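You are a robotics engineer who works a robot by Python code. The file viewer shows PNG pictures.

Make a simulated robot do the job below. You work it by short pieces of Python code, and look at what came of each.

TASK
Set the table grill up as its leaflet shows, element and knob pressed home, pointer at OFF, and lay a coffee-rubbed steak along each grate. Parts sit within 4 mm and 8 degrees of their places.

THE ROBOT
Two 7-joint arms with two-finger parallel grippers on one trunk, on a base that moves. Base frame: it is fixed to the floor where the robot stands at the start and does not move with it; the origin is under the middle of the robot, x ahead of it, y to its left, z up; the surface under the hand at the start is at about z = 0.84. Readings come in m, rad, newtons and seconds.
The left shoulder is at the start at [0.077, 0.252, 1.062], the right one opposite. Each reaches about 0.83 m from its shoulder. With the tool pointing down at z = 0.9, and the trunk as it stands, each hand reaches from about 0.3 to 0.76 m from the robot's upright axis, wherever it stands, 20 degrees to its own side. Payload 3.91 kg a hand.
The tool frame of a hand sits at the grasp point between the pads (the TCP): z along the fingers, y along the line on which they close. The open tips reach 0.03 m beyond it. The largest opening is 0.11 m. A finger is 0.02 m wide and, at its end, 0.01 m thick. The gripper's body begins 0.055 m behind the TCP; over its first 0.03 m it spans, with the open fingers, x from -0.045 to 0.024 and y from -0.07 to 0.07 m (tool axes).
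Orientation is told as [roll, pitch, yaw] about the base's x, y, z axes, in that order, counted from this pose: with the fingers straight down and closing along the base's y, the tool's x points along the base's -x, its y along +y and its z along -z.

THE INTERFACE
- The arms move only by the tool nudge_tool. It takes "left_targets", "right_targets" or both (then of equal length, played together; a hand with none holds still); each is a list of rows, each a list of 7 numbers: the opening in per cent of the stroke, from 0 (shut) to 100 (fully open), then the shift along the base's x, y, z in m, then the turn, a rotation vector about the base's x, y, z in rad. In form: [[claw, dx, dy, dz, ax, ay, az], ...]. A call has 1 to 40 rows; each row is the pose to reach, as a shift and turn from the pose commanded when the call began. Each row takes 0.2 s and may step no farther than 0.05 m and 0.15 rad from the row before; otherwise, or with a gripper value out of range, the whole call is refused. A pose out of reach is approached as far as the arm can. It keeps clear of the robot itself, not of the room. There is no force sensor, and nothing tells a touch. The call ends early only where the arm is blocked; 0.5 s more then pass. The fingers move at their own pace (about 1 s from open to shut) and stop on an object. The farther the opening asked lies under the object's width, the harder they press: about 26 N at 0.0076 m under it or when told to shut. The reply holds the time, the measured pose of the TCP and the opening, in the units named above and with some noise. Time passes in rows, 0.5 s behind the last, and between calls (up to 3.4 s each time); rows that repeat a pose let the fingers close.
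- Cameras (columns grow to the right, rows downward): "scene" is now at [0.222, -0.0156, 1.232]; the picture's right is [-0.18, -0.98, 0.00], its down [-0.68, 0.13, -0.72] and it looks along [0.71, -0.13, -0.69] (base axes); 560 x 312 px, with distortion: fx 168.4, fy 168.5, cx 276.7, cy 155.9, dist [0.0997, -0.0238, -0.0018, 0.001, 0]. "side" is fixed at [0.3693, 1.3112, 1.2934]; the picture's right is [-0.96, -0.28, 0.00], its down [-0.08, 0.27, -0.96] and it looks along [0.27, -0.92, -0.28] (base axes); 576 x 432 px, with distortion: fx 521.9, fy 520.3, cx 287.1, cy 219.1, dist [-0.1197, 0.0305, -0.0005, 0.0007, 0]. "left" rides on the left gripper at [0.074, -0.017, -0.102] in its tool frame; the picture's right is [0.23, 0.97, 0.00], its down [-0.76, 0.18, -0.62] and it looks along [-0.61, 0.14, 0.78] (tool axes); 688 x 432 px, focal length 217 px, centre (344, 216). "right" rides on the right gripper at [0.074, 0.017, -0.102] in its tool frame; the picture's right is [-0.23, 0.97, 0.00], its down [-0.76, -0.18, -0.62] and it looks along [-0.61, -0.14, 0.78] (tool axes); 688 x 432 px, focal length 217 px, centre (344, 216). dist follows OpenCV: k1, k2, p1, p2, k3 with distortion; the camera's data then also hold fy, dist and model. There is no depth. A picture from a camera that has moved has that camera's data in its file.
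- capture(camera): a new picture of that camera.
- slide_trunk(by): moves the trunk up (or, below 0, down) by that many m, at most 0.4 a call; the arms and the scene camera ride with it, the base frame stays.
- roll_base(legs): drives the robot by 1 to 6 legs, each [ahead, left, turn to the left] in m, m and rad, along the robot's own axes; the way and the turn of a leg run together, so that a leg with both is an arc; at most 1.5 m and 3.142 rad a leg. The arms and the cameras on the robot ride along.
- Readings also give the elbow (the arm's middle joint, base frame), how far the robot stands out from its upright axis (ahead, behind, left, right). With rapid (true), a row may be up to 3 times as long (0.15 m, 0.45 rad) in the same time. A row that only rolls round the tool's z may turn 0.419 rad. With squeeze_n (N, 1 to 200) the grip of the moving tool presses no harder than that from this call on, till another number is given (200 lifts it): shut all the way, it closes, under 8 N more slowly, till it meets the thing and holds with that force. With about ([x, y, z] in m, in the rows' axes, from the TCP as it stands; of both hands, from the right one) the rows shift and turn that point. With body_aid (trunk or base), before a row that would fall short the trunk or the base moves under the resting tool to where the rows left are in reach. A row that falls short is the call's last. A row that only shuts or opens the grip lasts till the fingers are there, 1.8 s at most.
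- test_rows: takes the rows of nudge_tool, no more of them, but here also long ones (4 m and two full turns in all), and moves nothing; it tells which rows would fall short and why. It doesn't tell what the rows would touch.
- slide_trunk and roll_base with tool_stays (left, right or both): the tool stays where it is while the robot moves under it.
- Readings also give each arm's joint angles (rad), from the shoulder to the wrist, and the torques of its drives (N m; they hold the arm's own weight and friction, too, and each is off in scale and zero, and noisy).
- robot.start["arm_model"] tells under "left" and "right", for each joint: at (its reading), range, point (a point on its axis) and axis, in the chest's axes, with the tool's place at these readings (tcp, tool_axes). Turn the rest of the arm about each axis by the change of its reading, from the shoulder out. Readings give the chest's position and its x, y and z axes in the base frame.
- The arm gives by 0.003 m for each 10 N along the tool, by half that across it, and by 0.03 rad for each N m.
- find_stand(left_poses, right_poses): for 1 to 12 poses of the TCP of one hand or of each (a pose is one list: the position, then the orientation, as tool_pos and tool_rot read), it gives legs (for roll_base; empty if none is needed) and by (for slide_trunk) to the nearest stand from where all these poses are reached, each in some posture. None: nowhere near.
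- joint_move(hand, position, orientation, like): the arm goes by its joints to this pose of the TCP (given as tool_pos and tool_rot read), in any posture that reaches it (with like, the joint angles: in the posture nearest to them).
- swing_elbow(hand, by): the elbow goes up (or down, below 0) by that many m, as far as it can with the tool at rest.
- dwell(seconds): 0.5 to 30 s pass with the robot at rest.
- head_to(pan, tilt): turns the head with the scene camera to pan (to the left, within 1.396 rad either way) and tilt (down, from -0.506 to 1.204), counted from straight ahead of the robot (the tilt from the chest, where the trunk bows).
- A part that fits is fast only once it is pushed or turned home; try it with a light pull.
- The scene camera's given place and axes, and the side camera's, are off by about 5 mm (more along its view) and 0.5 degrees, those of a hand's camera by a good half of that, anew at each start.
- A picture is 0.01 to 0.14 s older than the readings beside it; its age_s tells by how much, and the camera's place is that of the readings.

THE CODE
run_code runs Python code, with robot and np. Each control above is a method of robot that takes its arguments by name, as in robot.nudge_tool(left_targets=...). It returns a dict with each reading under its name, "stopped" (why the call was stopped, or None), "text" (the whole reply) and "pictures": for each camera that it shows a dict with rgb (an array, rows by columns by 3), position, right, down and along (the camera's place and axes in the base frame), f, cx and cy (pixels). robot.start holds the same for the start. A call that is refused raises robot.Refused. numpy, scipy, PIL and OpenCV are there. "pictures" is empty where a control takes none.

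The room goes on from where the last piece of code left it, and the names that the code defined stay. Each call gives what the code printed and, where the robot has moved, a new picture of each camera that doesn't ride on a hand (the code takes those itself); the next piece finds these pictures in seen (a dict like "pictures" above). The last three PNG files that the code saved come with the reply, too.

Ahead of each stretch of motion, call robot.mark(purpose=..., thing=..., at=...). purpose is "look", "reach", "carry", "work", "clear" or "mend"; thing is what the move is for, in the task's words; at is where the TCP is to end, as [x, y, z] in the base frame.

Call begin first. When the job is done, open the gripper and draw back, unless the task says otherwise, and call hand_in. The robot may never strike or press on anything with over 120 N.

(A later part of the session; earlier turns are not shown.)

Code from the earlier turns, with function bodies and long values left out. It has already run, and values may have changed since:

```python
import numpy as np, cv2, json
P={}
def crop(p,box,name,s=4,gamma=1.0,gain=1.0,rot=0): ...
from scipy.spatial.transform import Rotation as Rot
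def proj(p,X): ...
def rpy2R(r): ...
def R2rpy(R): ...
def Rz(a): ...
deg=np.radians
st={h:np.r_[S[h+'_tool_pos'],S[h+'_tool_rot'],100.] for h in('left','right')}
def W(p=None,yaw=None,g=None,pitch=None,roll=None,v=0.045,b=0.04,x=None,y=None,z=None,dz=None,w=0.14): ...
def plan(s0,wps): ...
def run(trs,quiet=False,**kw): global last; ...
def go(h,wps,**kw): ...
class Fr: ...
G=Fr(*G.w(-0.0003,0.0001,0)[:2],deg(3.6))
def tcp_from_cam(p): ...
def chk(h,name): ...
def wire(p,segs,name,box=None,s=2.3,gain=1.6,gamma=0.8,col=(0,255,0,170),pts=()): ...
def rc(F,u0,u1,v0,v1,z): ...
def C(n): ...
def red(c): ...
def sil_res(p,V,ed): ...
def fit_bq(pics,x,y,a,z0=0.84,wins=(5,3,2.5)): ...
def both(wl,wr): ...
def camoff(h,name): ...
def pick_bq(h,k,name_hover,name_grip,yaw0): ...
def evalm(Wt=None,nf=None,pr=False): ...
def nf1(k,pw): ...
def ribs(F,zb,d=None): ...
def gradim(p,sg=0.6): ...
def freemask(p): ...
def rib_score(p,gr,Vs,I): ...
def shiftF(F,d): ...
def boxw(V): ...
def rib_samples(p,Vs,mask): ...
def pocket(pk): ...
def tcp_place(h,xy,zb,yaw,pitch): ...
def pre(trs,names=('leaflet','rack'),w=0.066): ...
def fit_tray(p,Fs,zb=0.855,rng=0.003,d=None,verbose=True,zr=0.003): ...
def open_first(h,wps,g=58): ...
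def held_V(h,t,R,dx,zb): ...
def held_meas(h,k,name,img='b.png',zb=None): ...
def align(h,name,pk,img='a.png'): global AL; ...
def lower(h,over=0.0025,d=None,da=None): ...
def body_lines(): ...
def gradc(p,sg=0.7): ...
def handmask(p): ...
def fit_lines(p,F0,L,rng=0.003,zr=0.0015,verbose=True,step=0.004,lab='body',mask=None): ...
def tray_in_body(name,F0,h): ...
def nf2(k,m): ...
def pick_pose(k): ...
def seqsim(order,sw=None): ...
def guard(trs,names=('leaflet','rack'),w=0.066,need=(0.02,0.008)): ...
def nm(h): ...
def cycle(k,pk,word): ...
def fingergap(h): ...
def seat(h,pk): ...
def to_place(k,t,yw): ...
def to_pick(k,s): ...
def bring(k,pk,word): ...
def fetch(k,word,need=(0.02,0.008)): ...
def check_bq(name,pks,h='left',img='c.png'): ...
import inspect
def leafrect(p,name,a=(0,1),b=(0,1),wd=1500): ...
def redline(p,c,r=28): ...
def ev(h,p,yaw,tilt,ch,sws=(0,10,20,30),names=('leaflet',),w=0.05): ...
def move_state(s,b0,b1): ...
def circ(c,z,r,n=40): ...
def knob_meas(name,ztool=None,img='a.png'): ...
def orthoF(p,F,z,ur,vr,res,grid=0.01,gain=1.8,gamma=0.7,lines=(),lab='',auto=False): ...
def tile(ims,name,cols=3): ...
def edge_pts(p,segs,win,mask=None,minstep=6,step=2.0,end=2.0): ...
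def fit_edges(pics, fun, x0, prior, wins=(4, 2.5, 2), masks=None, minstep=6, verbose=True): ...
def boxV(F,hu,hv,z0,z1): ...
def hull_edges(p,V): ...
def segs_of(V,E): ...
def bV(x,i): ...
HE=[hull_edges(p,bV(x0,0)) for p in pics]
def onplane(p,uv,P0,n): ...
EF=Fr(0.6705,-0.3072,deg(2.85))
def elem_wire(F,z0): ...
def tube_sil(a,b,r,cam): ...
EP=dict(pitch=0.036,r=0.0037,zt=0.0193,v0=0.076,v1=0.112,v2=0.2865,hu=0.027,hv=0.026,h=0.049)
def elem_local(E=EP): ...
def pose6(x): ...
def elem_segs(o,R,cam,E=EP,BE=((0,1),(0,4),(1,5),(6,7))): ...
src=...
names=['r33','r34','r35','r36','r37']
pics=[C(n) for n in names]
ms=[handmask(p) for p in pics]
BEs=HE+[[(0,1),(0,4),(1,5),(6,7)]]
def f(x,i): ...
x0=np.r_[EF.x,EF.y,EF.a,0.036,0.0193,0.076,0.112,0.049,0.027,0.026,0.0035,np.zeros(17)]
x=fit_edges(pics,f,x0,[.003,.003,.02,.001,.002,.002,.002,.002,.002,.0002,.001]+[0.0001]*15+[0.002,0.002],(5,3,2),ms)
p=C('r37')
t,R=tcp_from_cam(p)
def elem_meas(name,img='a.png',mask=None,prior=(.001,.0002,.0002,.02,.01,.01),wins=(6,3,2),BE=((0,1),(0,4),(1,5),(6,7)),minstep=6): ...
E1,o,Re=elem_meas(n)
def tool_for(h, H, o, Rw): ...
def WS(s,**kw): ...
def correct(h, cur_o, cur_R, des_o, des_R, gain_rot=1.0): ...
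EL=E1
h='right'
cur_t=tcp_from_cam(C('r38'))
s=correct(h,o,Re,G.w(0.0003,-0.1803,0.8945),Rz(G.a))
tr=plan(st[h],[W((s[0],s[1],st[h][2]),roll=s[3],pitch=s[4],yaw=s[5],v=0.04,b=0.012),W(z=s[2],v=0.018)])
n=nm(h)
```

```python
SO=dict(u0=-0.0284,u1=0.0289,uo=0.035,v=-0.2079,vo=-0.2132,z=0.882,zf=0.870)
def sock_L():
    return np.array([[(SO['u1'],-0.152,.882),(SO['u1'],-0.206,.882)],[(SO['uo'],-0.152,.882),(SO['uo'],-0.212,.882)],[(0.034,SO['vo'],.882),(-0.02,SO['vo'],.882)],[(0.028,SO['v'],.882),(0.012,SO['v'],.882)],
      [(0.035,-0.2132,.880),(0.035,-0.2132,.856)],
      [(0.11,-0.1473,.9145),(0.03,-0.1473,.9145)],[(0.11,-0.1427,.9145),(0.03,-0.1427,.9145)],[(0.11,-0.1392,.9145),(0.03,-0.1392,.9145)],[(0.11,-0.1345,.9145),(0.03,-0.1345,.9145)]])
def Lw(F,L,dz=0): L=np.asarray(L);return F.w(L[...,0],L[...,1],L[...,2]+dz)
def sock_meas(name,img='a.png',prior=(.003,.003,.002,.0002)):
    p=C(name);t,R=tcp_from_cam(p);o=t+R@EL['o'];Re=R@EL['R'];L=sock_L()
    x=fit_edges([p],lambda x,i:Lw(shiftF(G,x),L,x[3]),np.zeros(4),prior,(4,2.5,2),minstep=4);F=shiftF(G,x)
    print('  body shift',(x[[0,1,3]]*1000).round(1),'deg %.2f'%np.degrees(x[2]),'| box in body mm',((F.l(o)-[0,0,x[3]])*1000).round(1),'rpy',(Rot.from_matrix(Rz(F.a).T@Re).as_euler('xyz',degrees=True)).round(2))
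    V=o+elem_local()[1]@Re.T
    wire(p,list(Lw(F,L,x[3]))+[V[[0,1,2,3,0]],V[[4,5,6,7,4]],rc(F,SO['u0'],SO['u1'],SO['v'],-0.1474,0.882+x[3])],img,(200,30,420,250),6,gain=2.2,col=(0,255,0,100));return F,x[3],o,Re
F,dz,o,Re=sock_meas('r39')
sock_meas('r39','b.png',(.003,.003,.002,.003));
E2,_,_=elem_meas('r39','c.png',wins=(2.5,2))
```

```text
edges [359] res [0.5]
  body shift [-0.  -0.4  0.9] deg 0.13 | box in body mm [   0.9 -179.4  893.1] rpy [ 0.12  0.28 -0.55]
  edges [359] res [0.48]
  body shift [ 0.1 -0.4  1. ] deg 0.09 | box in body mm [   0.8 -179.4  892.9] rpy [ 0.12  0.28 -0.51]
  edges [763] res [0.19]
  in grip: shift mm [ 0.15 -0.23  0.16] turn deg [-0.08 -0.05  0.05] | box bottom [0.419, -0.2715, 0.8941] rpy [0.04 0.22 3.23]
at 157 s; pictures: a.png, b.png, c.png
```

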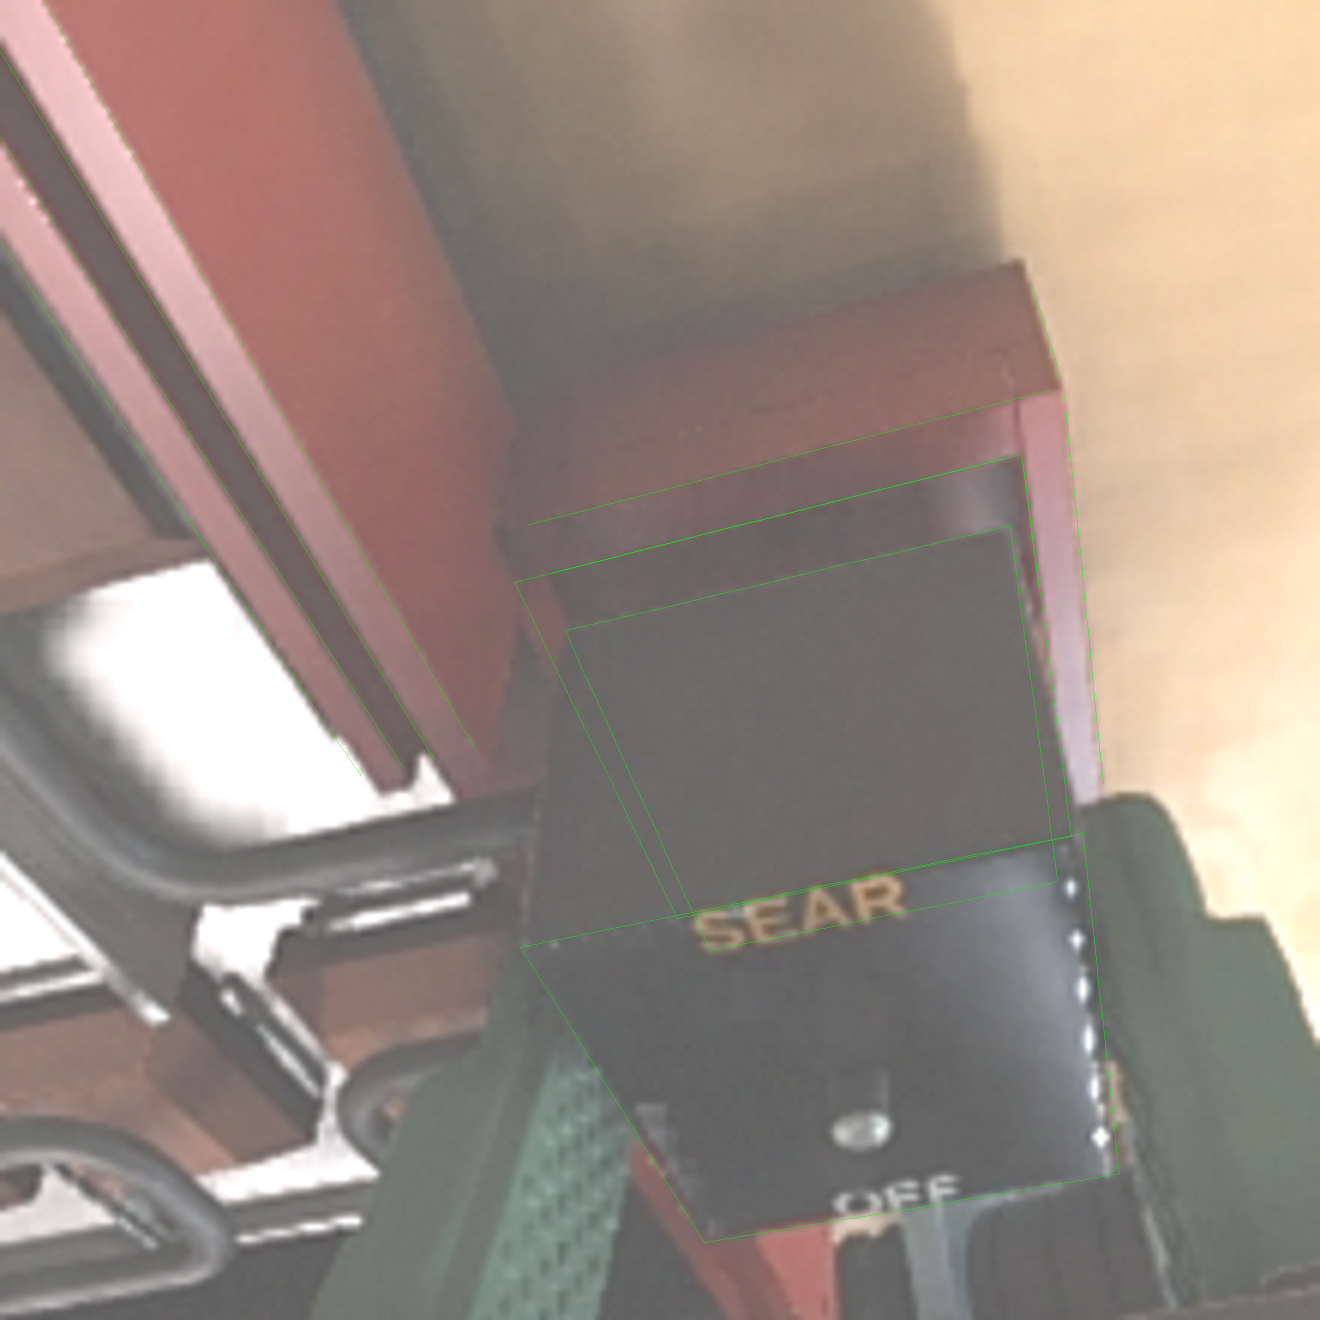

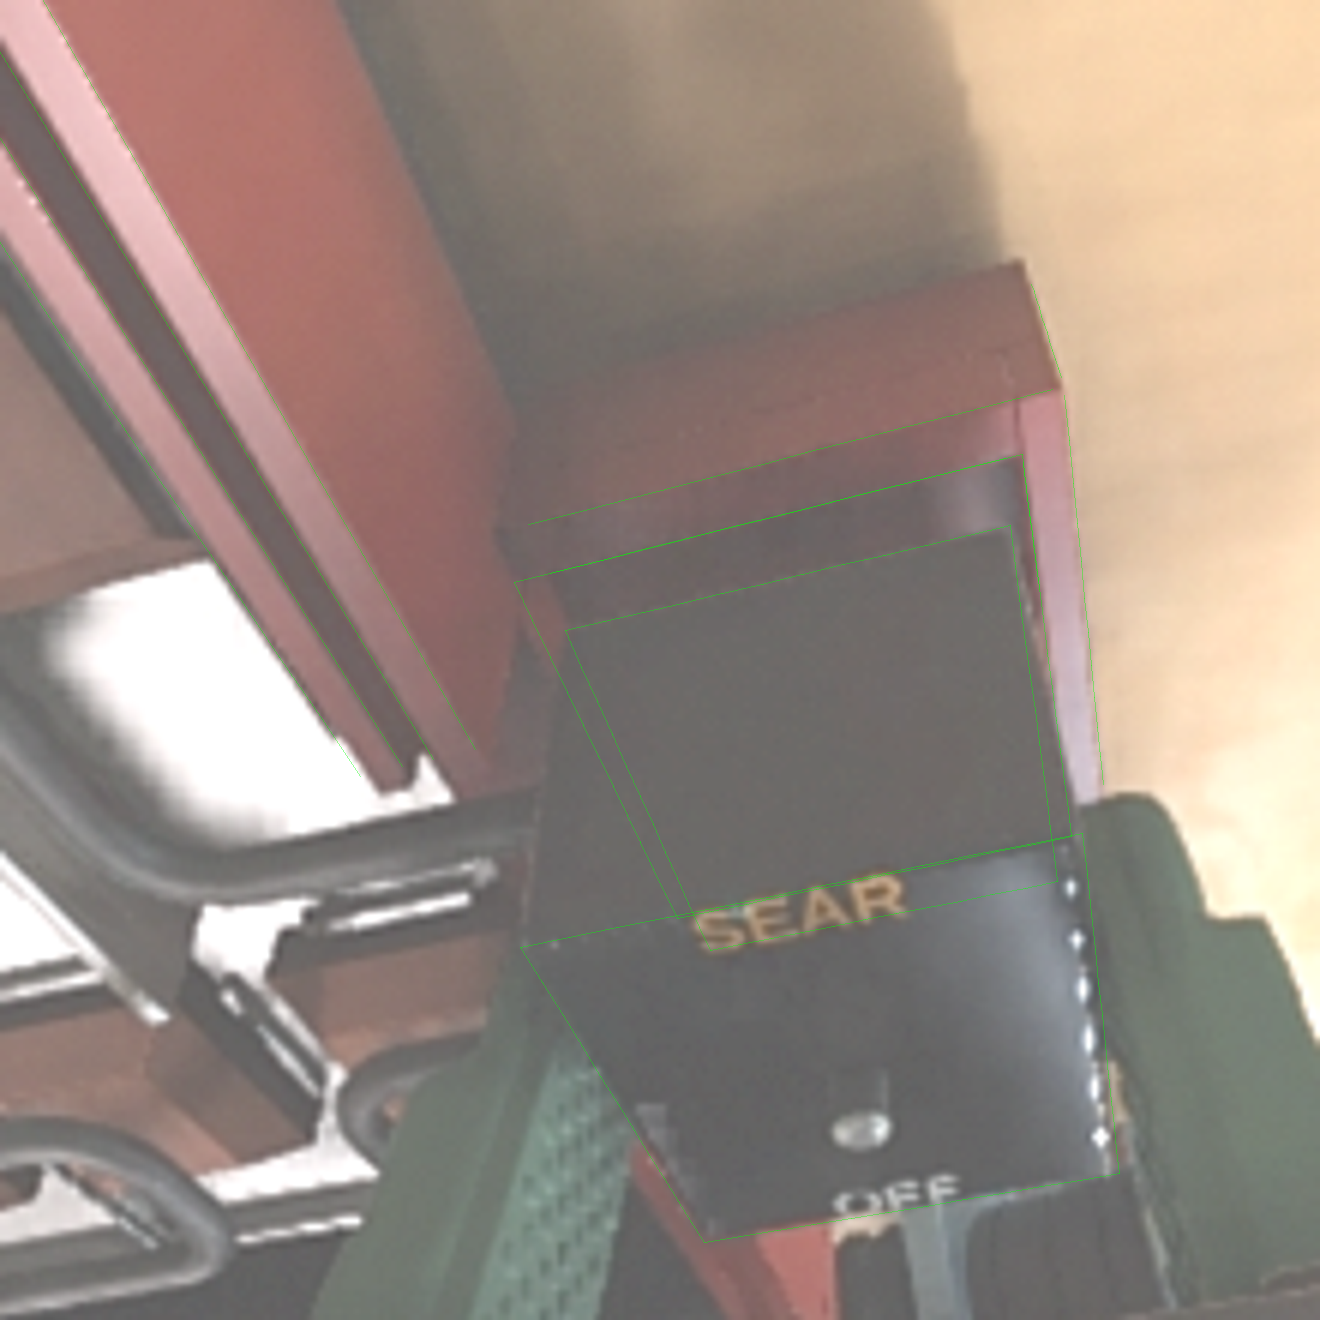

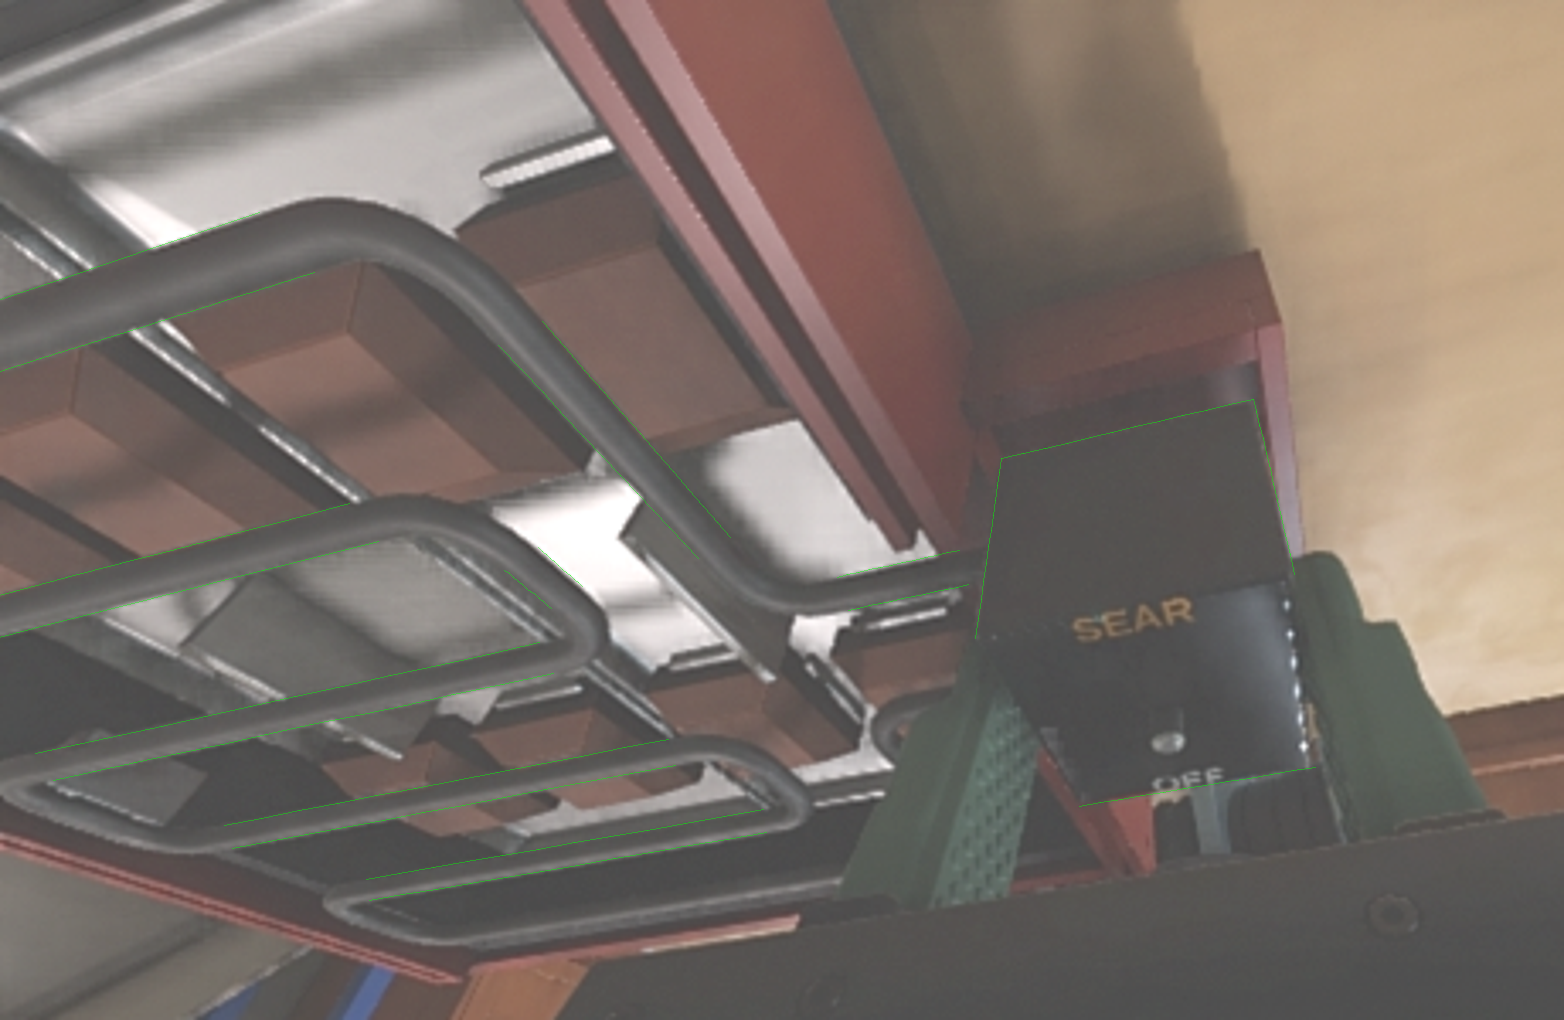

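```python
h='right';cur_t=tcp_from_cam(C('r39'))
s=correct(h,o,Re,F.w(0.0002,-0.1801,0.870+dz+0.0005),Rz(G.a+deg(0.05))@Rot.from_euler('x',0.1,degrees=True).as_matrix());print((s[:3]-st[h][:3])*1000,np.degrees(s[3:]))
go(h,[W((s[0],s[1],st[h][2]-0.005),roll=s[3],pitch=s[4],yaw=s[5],v=0.005,b=0.001),W(z=s[2],v=0.006)])
n=nm(h);chk(h,n);F,dz,o,Re=sock_meas(n);E2,_,_=elem_meas(n,'c.png',wins=(2.5,2))
```

```text
[ -0.935  -0.671 -22.523] [  -0.37   -14.685 -175.935]
right pos [0.4237, -0.2714, 0.9271] rot [  -0.6  -14.7 -175.8] w 0.0517 err mm [2.8 0.1 1. ] 
   q [ 1.237  0.901 -1.597  2.33  -1.812  1.428  1.756] elbow [0.5315, -0.5668, 1.1491] sw -5 tq [13.66, 3.78, 5.33, 5.53, 0.47, -0.12, -0.2]
t 158.5 stopped None base [0.139, -0.1979, 0.401] chest [0.1321, -0.2015, 1.2591] [0.9119, 0.3844, -0.1439]
{"right joints allow a turn about the tool's z of": [1.222, -4.712]}
r40 tcp by camera [0.4242, -0.2707, 0.9267] [  -0.61  -14.71 -175.93] minus cmd mm [3.2 0.8 0.7]
  edges [362] res [0.52]
  body shift [-0.4 -0.5 -0.7] deg 0.24 | box in body mm [   0.9 -179.1  872. ] rpy [ 0.33 -0.31 -0.02]
  edges [723] res [0.35]
  in grip: shift mm [ 0.59 -0.32 -0.06] turn deg [-0.17  0.2   0.31] | box bottom [0.4193, -0.2714, 0.8712] rpy [ 0.16 -0.12  4.13]
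at 158 s; pictures: scene, side, a.png, c.png
```

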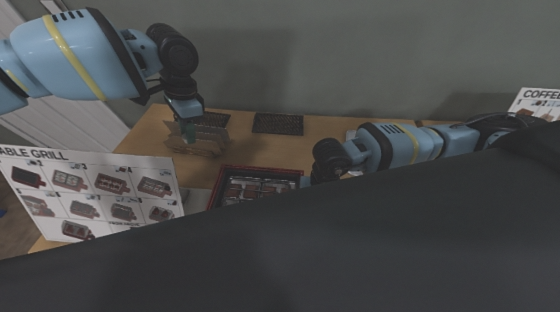

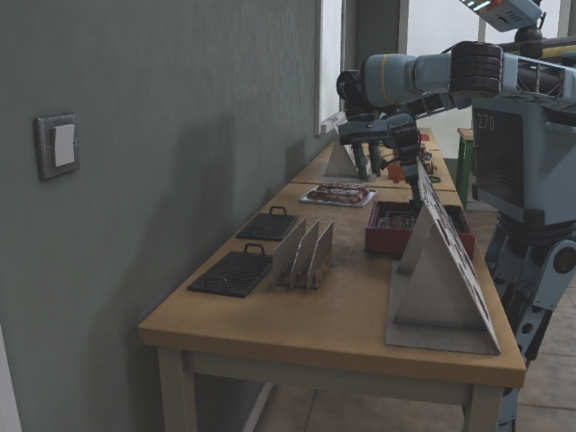

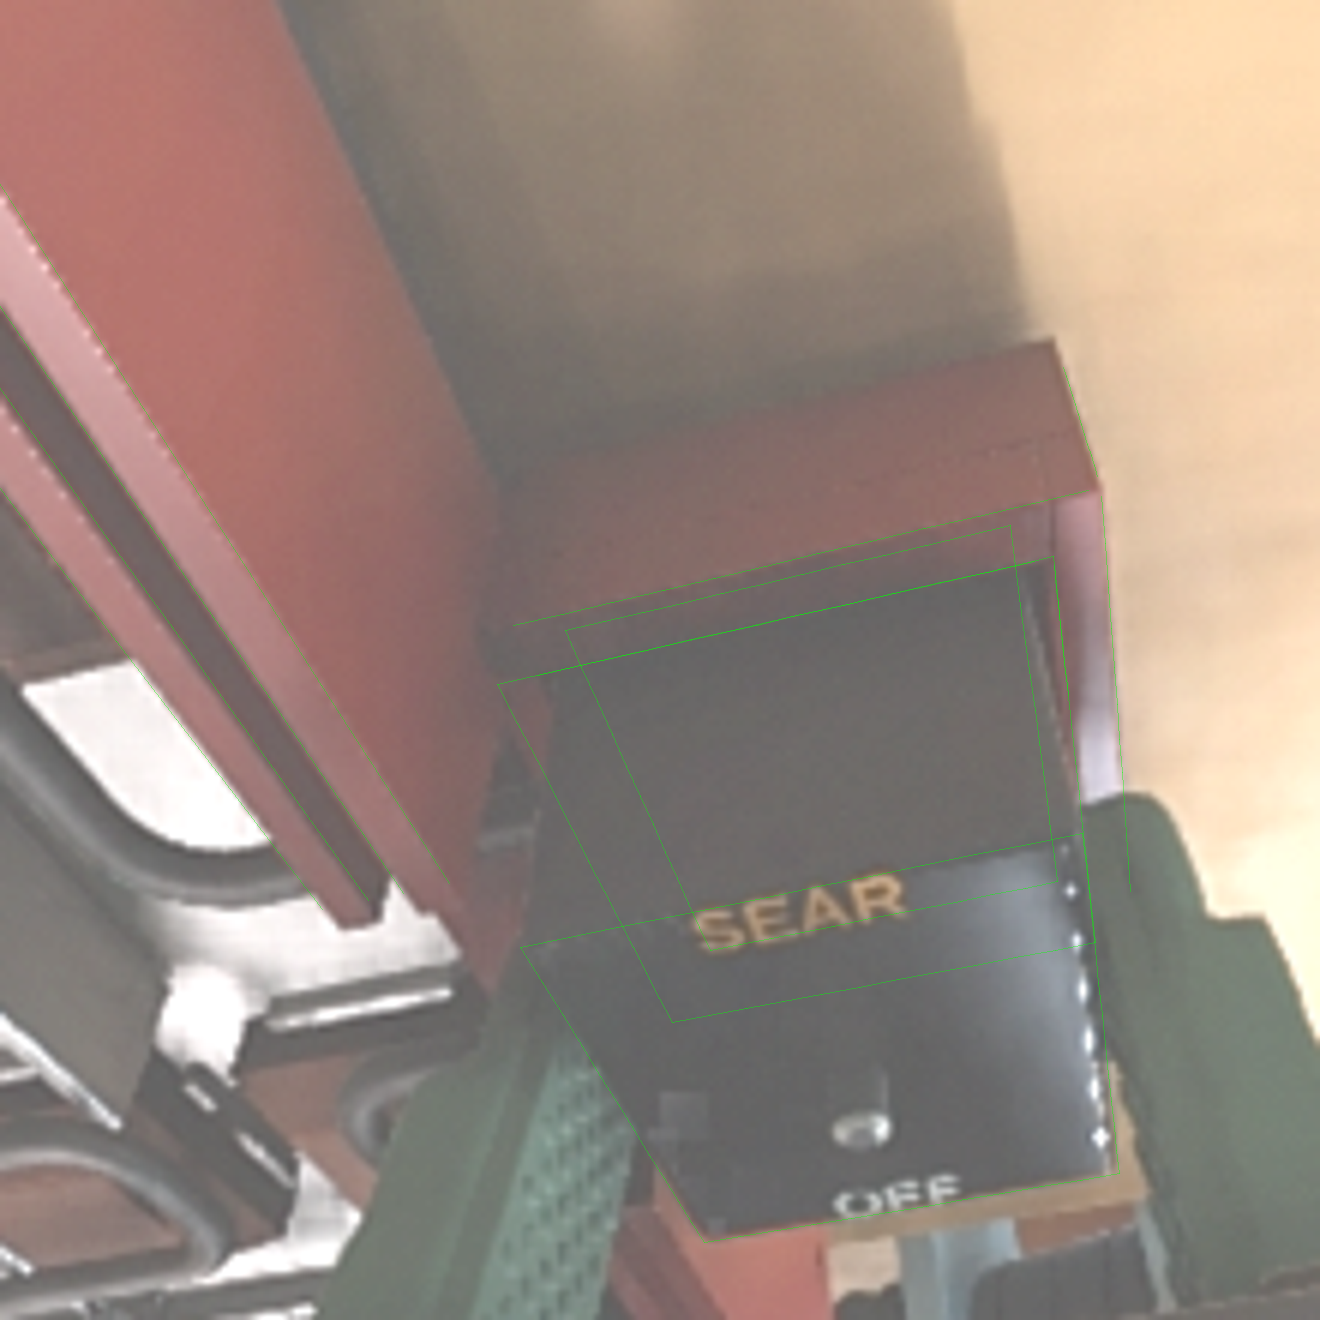

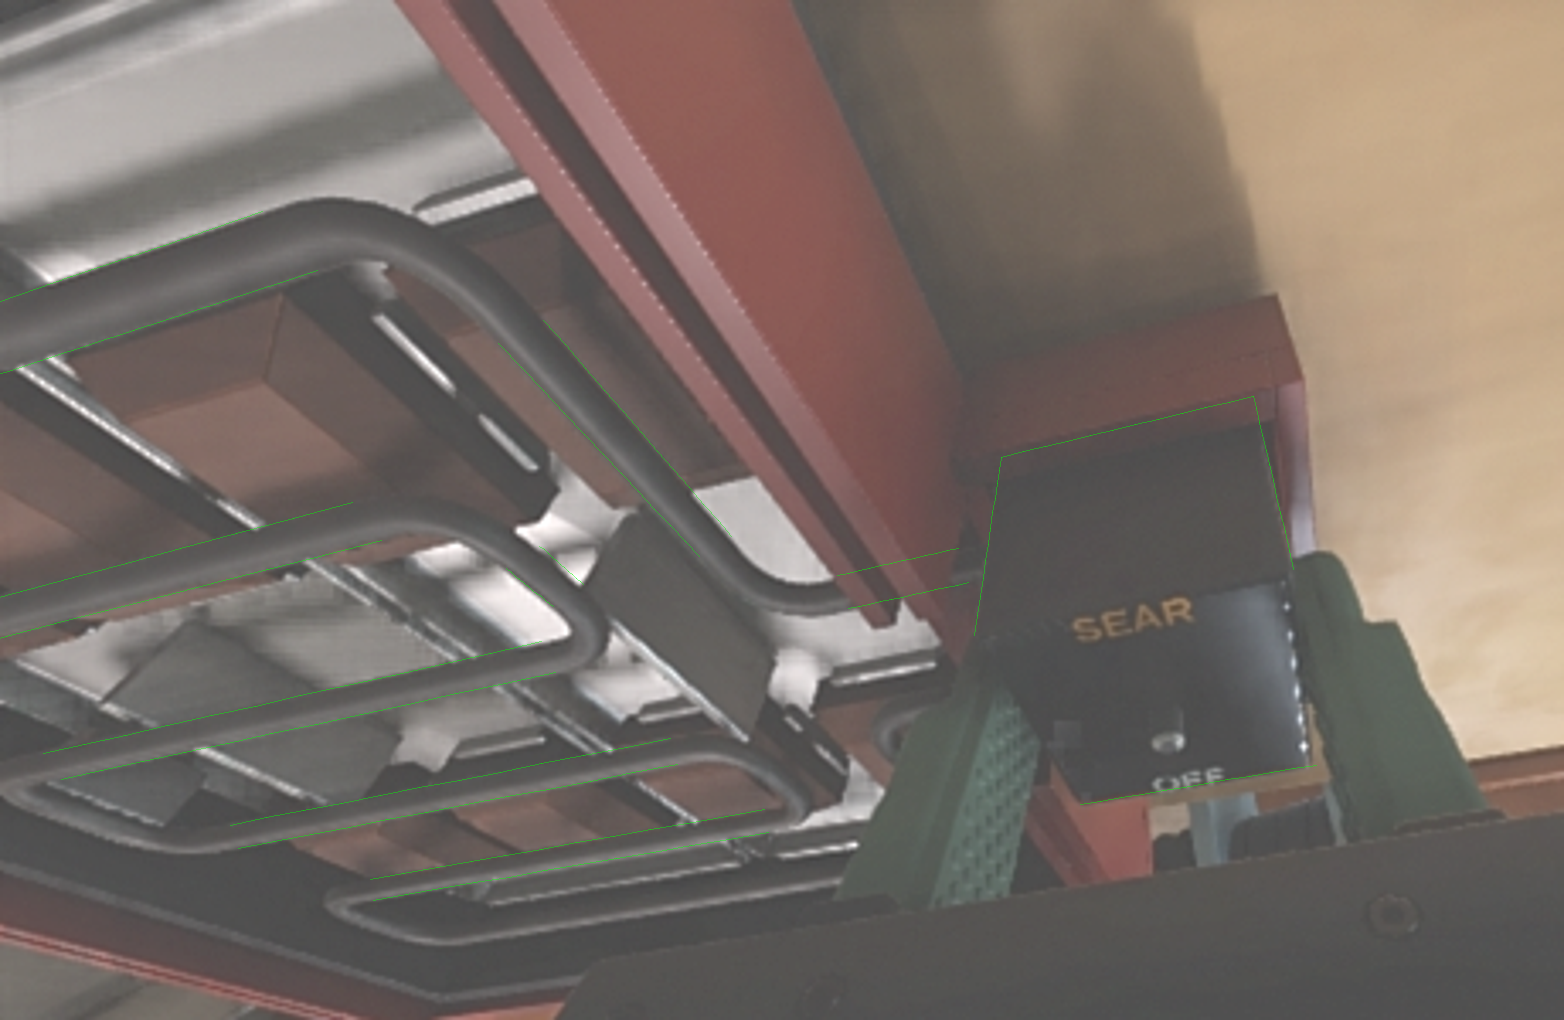

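```python
h='right';s0=st[h].copy();d=G.w(-0.0006,-0.0008,0)-G.w(0,0,0)
robot.mark(purpose="work", thing="element", at=[float(s0[0]),float(s0[1]),float(s0[2]-0.002)])
go(h,[W(s0[:3]+d+[0,0,-0.001],v=0.003,b=0.0),W(z=s0[2]-0.009,v=0.003)])
n=nm(h);chk(h,n);F,dz,o,Re=sock_meas(n);E2,_,_=elem_meas(n,'c.png',wins=(2.5,2),BE=((1,5),(6,7)))
```

```text
right pos [0.4232, -0.2724, 0.9254] rot [  -0.5  -14.7 -176. ] w 0.0518 err mm [ 2.8 -0.1  8.3] 
   q [ 1.234  0.904 -1.595  2.328 -1.812  1.431  1.752] elbow [0.529, -0.5745, 1.1493] sw -5 tq [6.44, 2.68, 0.02, 2.53, -0.56, -0.87, -0.11]
t 159.7 stopped None base [0.1391, -0.1979, 0.399] chest [0.1316, -0.2019, 1.2592] [0.9121, 0.3844, -0.1426]
{"right joints allow a turn about the tool's z of": [1.222, -4.712]}
r41 tcp by camera [0.4239, -0.2719, 0.9269] [  -0.39  -14.82 -176.06] minus cmd mm [3.6 0.5 9.9]
  edges [345] res [0.46]
  body shift [-1.5  0.6 -0.3] deg 0.23 | box in body mm [   1.7 -181.6  871.8] rpy [ 0.11 -0.21 -0.08]
  edges [667] res [0.25]
  in grip: shift mm [-0.57 -0.18 -0.31] turn deg [ 0.08  0.14 -0.15] | box bottom [0.4178, -0.2726, 0.8712] rpy [ 0.2  -0.07  3.6 ]
at 160 s; pictures: scene, side, a.png, c.png
```

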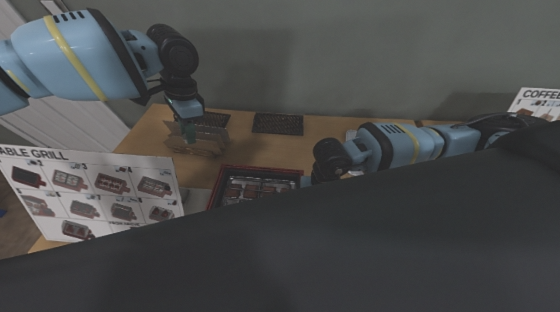

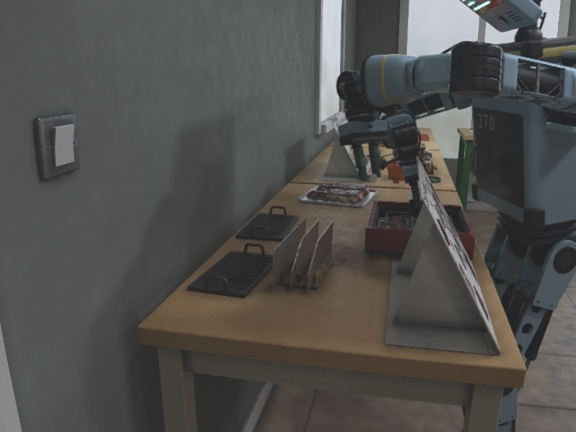

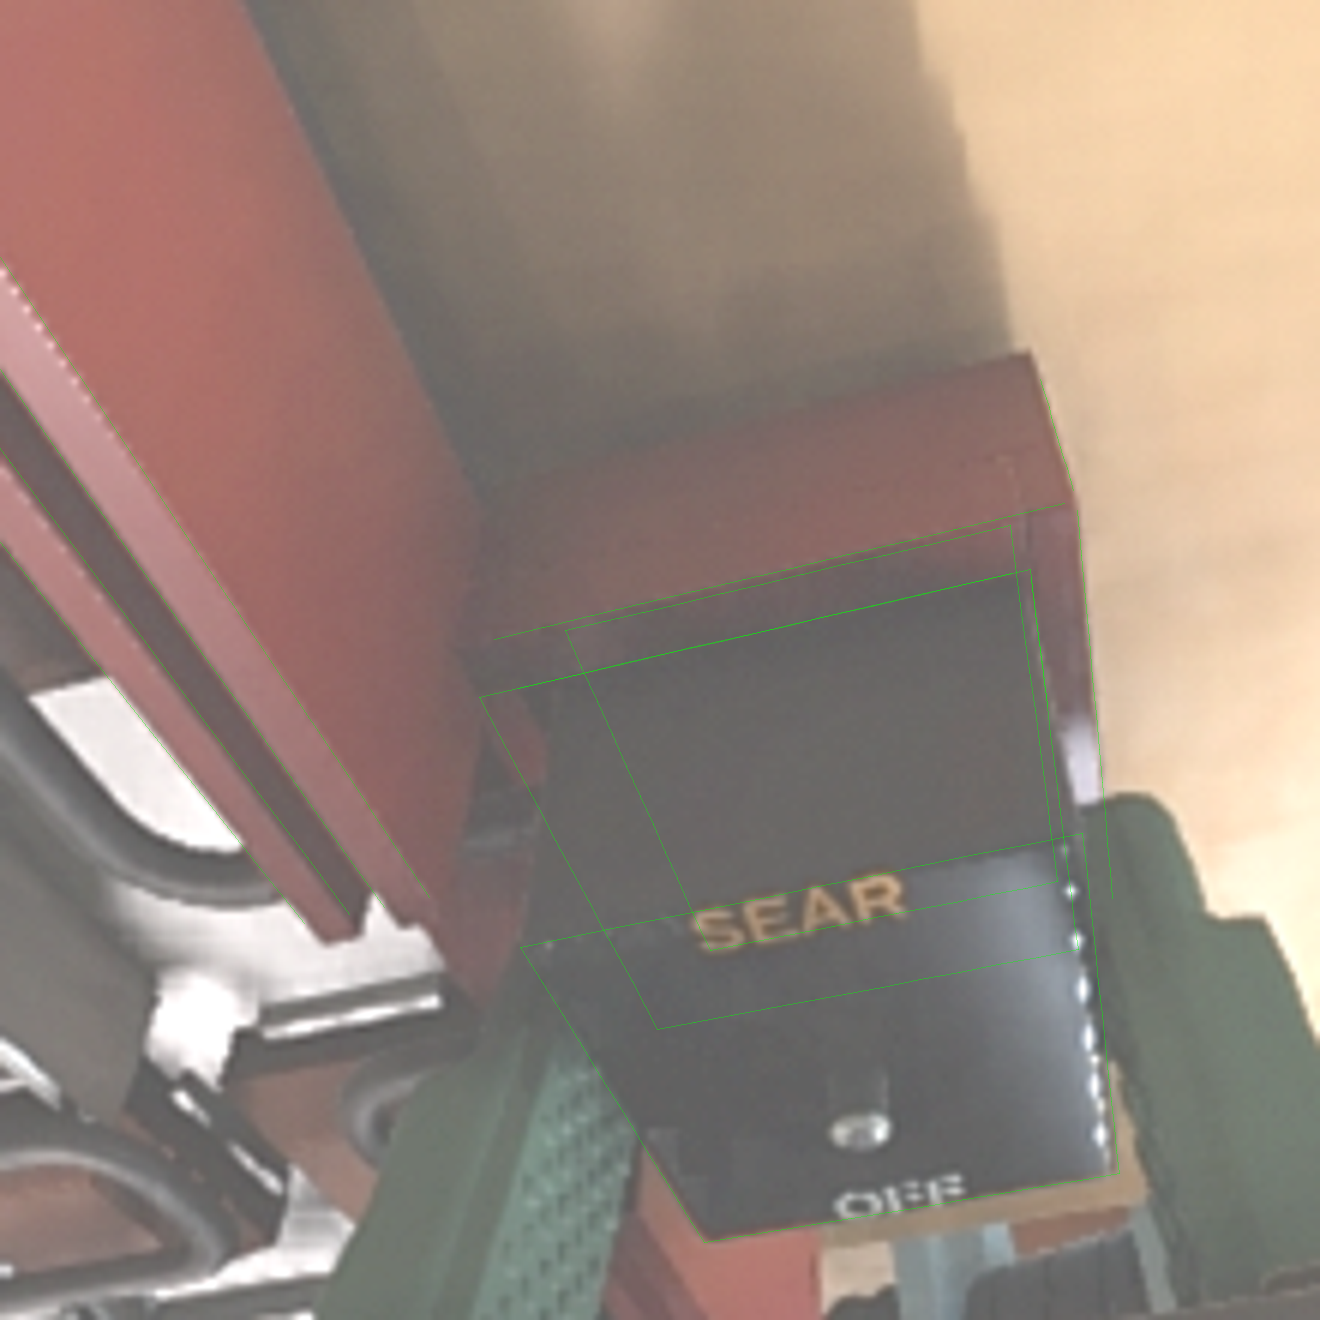

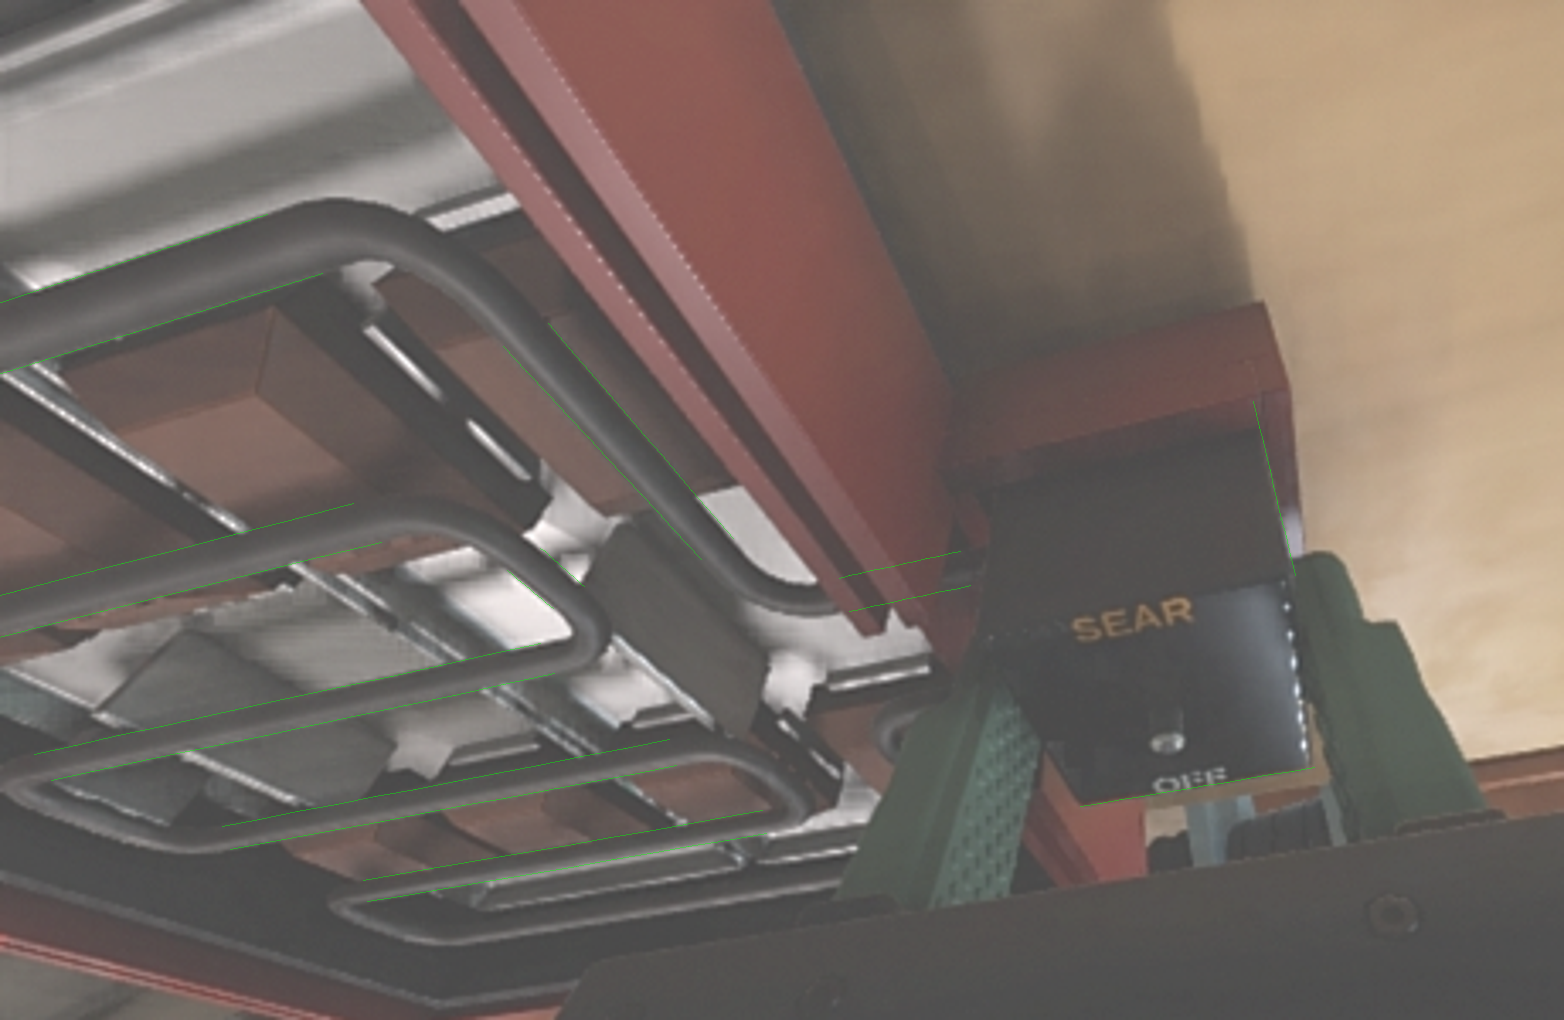

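```python
h='right'
go(h,[W(z=0.9277,v=0.005)])
n=nm(h);chk(h,n);F,dz,o,Re=sock_meas(n)
def flow(n1,n2,boxes):
    a,b=[cv2.cvtColor(P[n]['rgb'],cv2.COLOR_RGB2GRAY).astype(np.float32) for n in(n1,n2)]
    for k,(x0,y0,x1,y1) in boxes.items():
        M=np.float32([[1,0,x0],[0,1,y0]])
        try: cc,M=cv2.findTransformECC(a[y0:y1,x0:x1],b,M,cv2.MOTION_TRANSLATION,(3,100,1e-5),None,1);print(' ',n1,n2,k,(M[:,2]-[x0,y0]).round(2),'cc %.2f'%cc)
        except Exception as e: print(k,'fail')
BX={'socket':(355,80,390,125),'rim':(200,110,275,175),'text':(310,170,360,195),'shaft':(335,205,365,238)}
flow('r41',n,BX);flow('r40','r41',BX)
```

```text
right pos [0.4232, -0.2724, 0.9254] rot [  -0.5  -14.6 -176. ] w 0.0518 err mm [ 2.8 -0.1 -2.3] 
   q [ 1.234  0.906 -1.595  2.335 -1.815  1.433  1.758] elbow [0.5307, -0.5689, 1.1482] sw -5 tq [12.79, 2.18, 6.05, 7.59, 1.44, -0.14, -0.02]
t 160.7 stopped None base [0.139, -0.1978, 0.401] chest [0.1341, -0.2013, 1.2583] [0.9116, 0.3844, -0.1457]
{"right joints allow a turn about the tool's z of": [1.222, -4.712]}
r42 tcp by camera [0.4239, -0.2719, 0.9269] [  -0.41  -14.74 -176.06] minus cmd mm [ 3.5  0.4 -0.8]
  edges [347] res [0.49]
  body shift [-1.6  0.5 -0.3] deg 0.24 | box in body mm [   1.7 -181.5  871.7] rpy [ 0.13 -0.29 -0.1 ]
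  r41 r42 socket [0.08 0.13] cc 1.00
  r41 r42 rim [0.17 0.07] cc 1.00
  r41 r42 text [-0.03  0.06] cc 0.99
  r41 r42 shaft [0.09 0.11] cc 0.98
  r40 r41 socket [-3.61  2.66] cc 0.98
  r40 r41 rim [-0.66  0.7 ] cc 0.80
  r40 r41 text [-0.07 -0.04] cc 0.99
  r40 r41 shaft [-0.05  0.26] cc 0.95
at 161 s; pictures: scene, side, a.png
```

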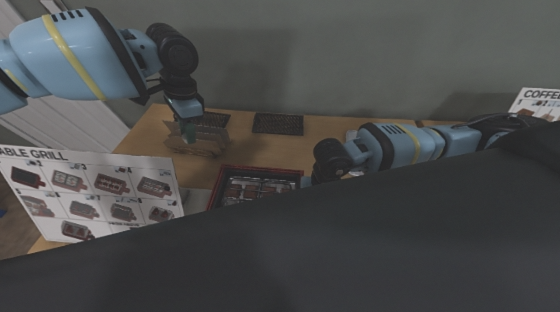

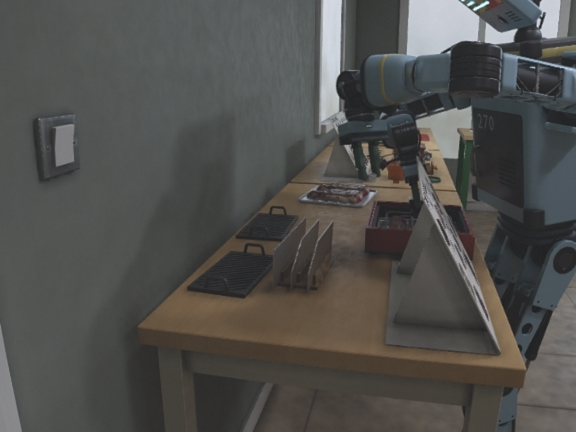

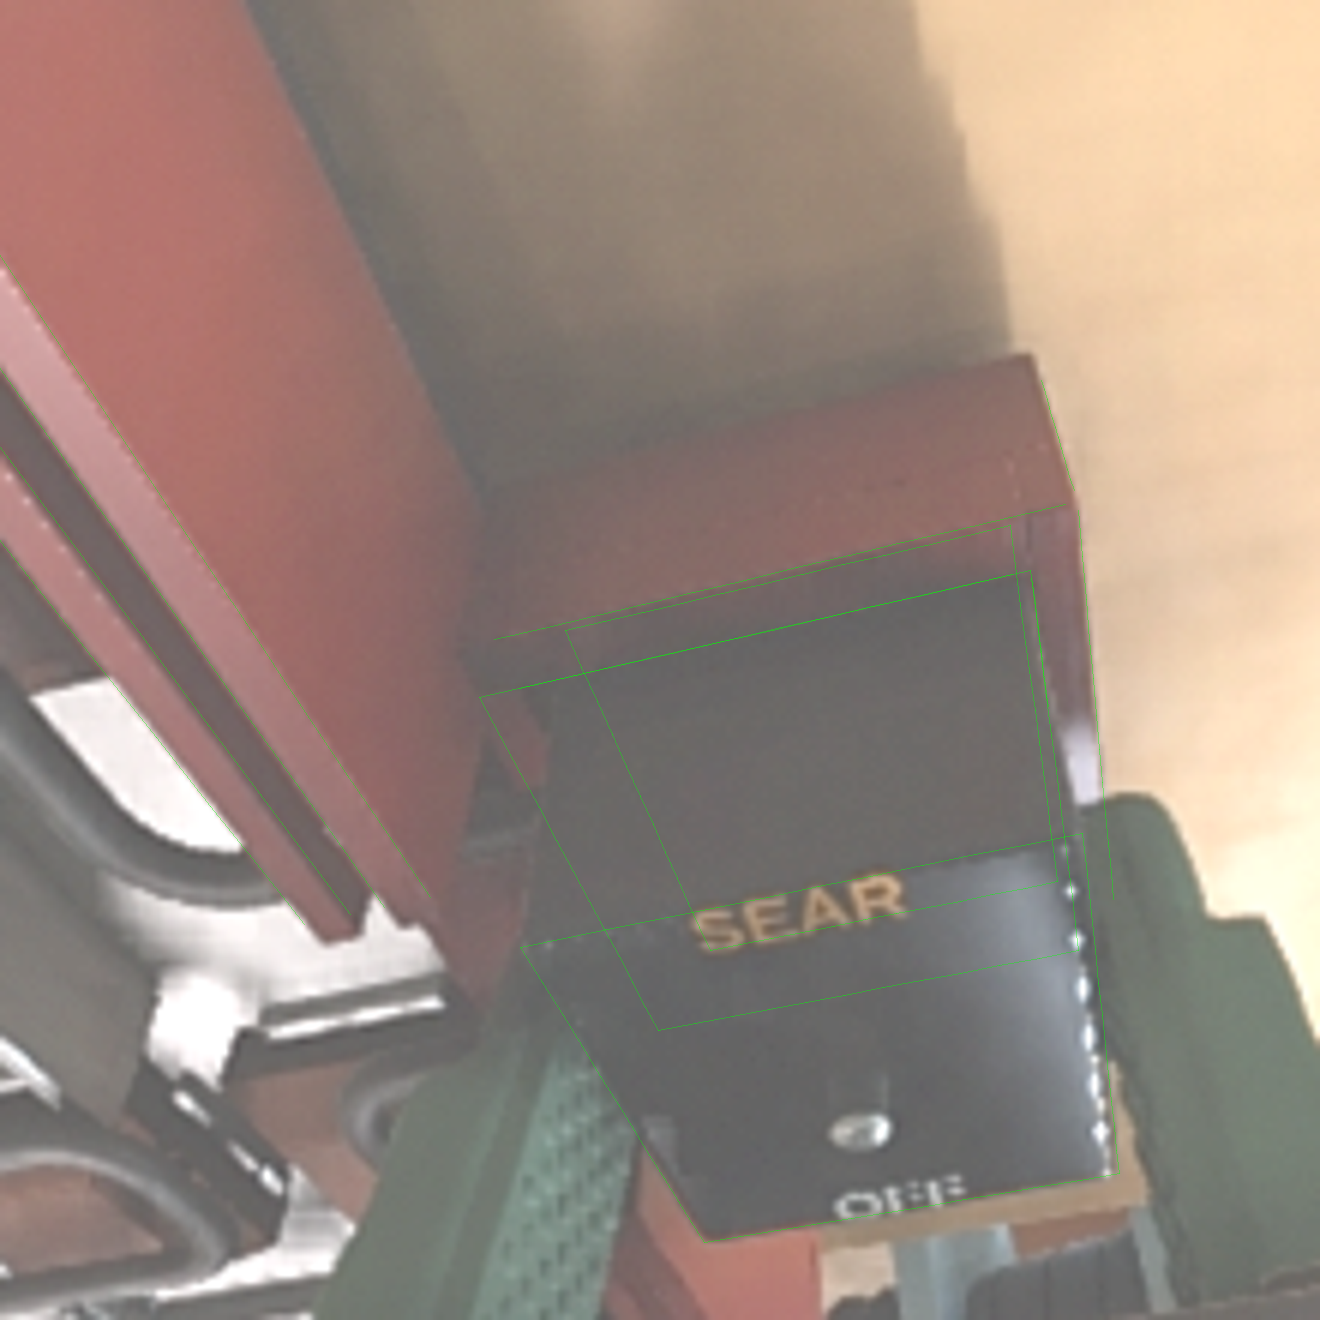

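```python
GL=Fr(0.792,0.275,deg(0));GR=Fr(0.838,-0.097,deg(4.5))
for nme,F in(('GL',GL),('GR',GR)):
    for n in P:
        if P[n].get('cam') in('left','right'):
            p=C(n);Q=F.w([0,0,0],[-0.113,0,0.113],0.86);uv=proj(p,Q);m=handmask(p)
            ok=[bool(np.isfinite(u).all() and 5<u[0]<683 and 5<u[1]<427 and m[int(u[1]),int(u[0])]) for u in uv]
            if any(ok) and np.linalg.norm(Q[1]-p['position'])<0.5: print(nme,n,ok,F.l(p['position']).round(3))
tile([orthoF(C(n),GR,0.850,(-0.08,0.08),(-0.135,-0.05),0.0002,grid=0.01,lab=n) for n in('r33','r34')]+[orthoF(C(n),GL,0.850,(-0.08,0.08),(0.05,0.135),0.0002,grid=0.01,lab=n) for n in('l25',)],'a.png',3)
crop(P['side10'],(180,195,310,305),'b.png',11,0.7,1.8)
crop(C('l32'),(400,160,570,290),'c.png',8,0.7,1.8)
```

```text
GL l25 [False, True, True] [-0.082  0.185  0.976]
GL l26 [False, True, True] [-0.082  0.185  0.976]
GL l30 [True, False, False] [-0.192 -0.235  1.201]
GL l32 [False, True, True] [-0.309 -0.145  1.202]
GR l6 [False, True, True] [-0.387  0.172  1.027]
GR l7 [False, True, False] [-0.387  0.172  1.014]
GR l10 [True, True, False] [-0.385  0.145  1.011]
GR l11 [True, True, False] [-0.388  0.148  0.998]
GR l12 [True, True, False] [-0.385  0.146  0.999]
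GR l20 [True, False, False] [-0.388  0.081  1.011]
GR l21 [True, False, False] [-0.386  0.082  0.999]
GR l22 [True, False, False] [-0.323  0.155  0.977]
GR l30 [False, True, True] [-0.226  0.155  1.201]
GR r33 [True, False, False] [-0.013 -0.114  1.017]
GR r34 [True, False, False] [-0.016 -0.11   0.977]
at 161 s; pictures: a.png, b.png, c.png
```

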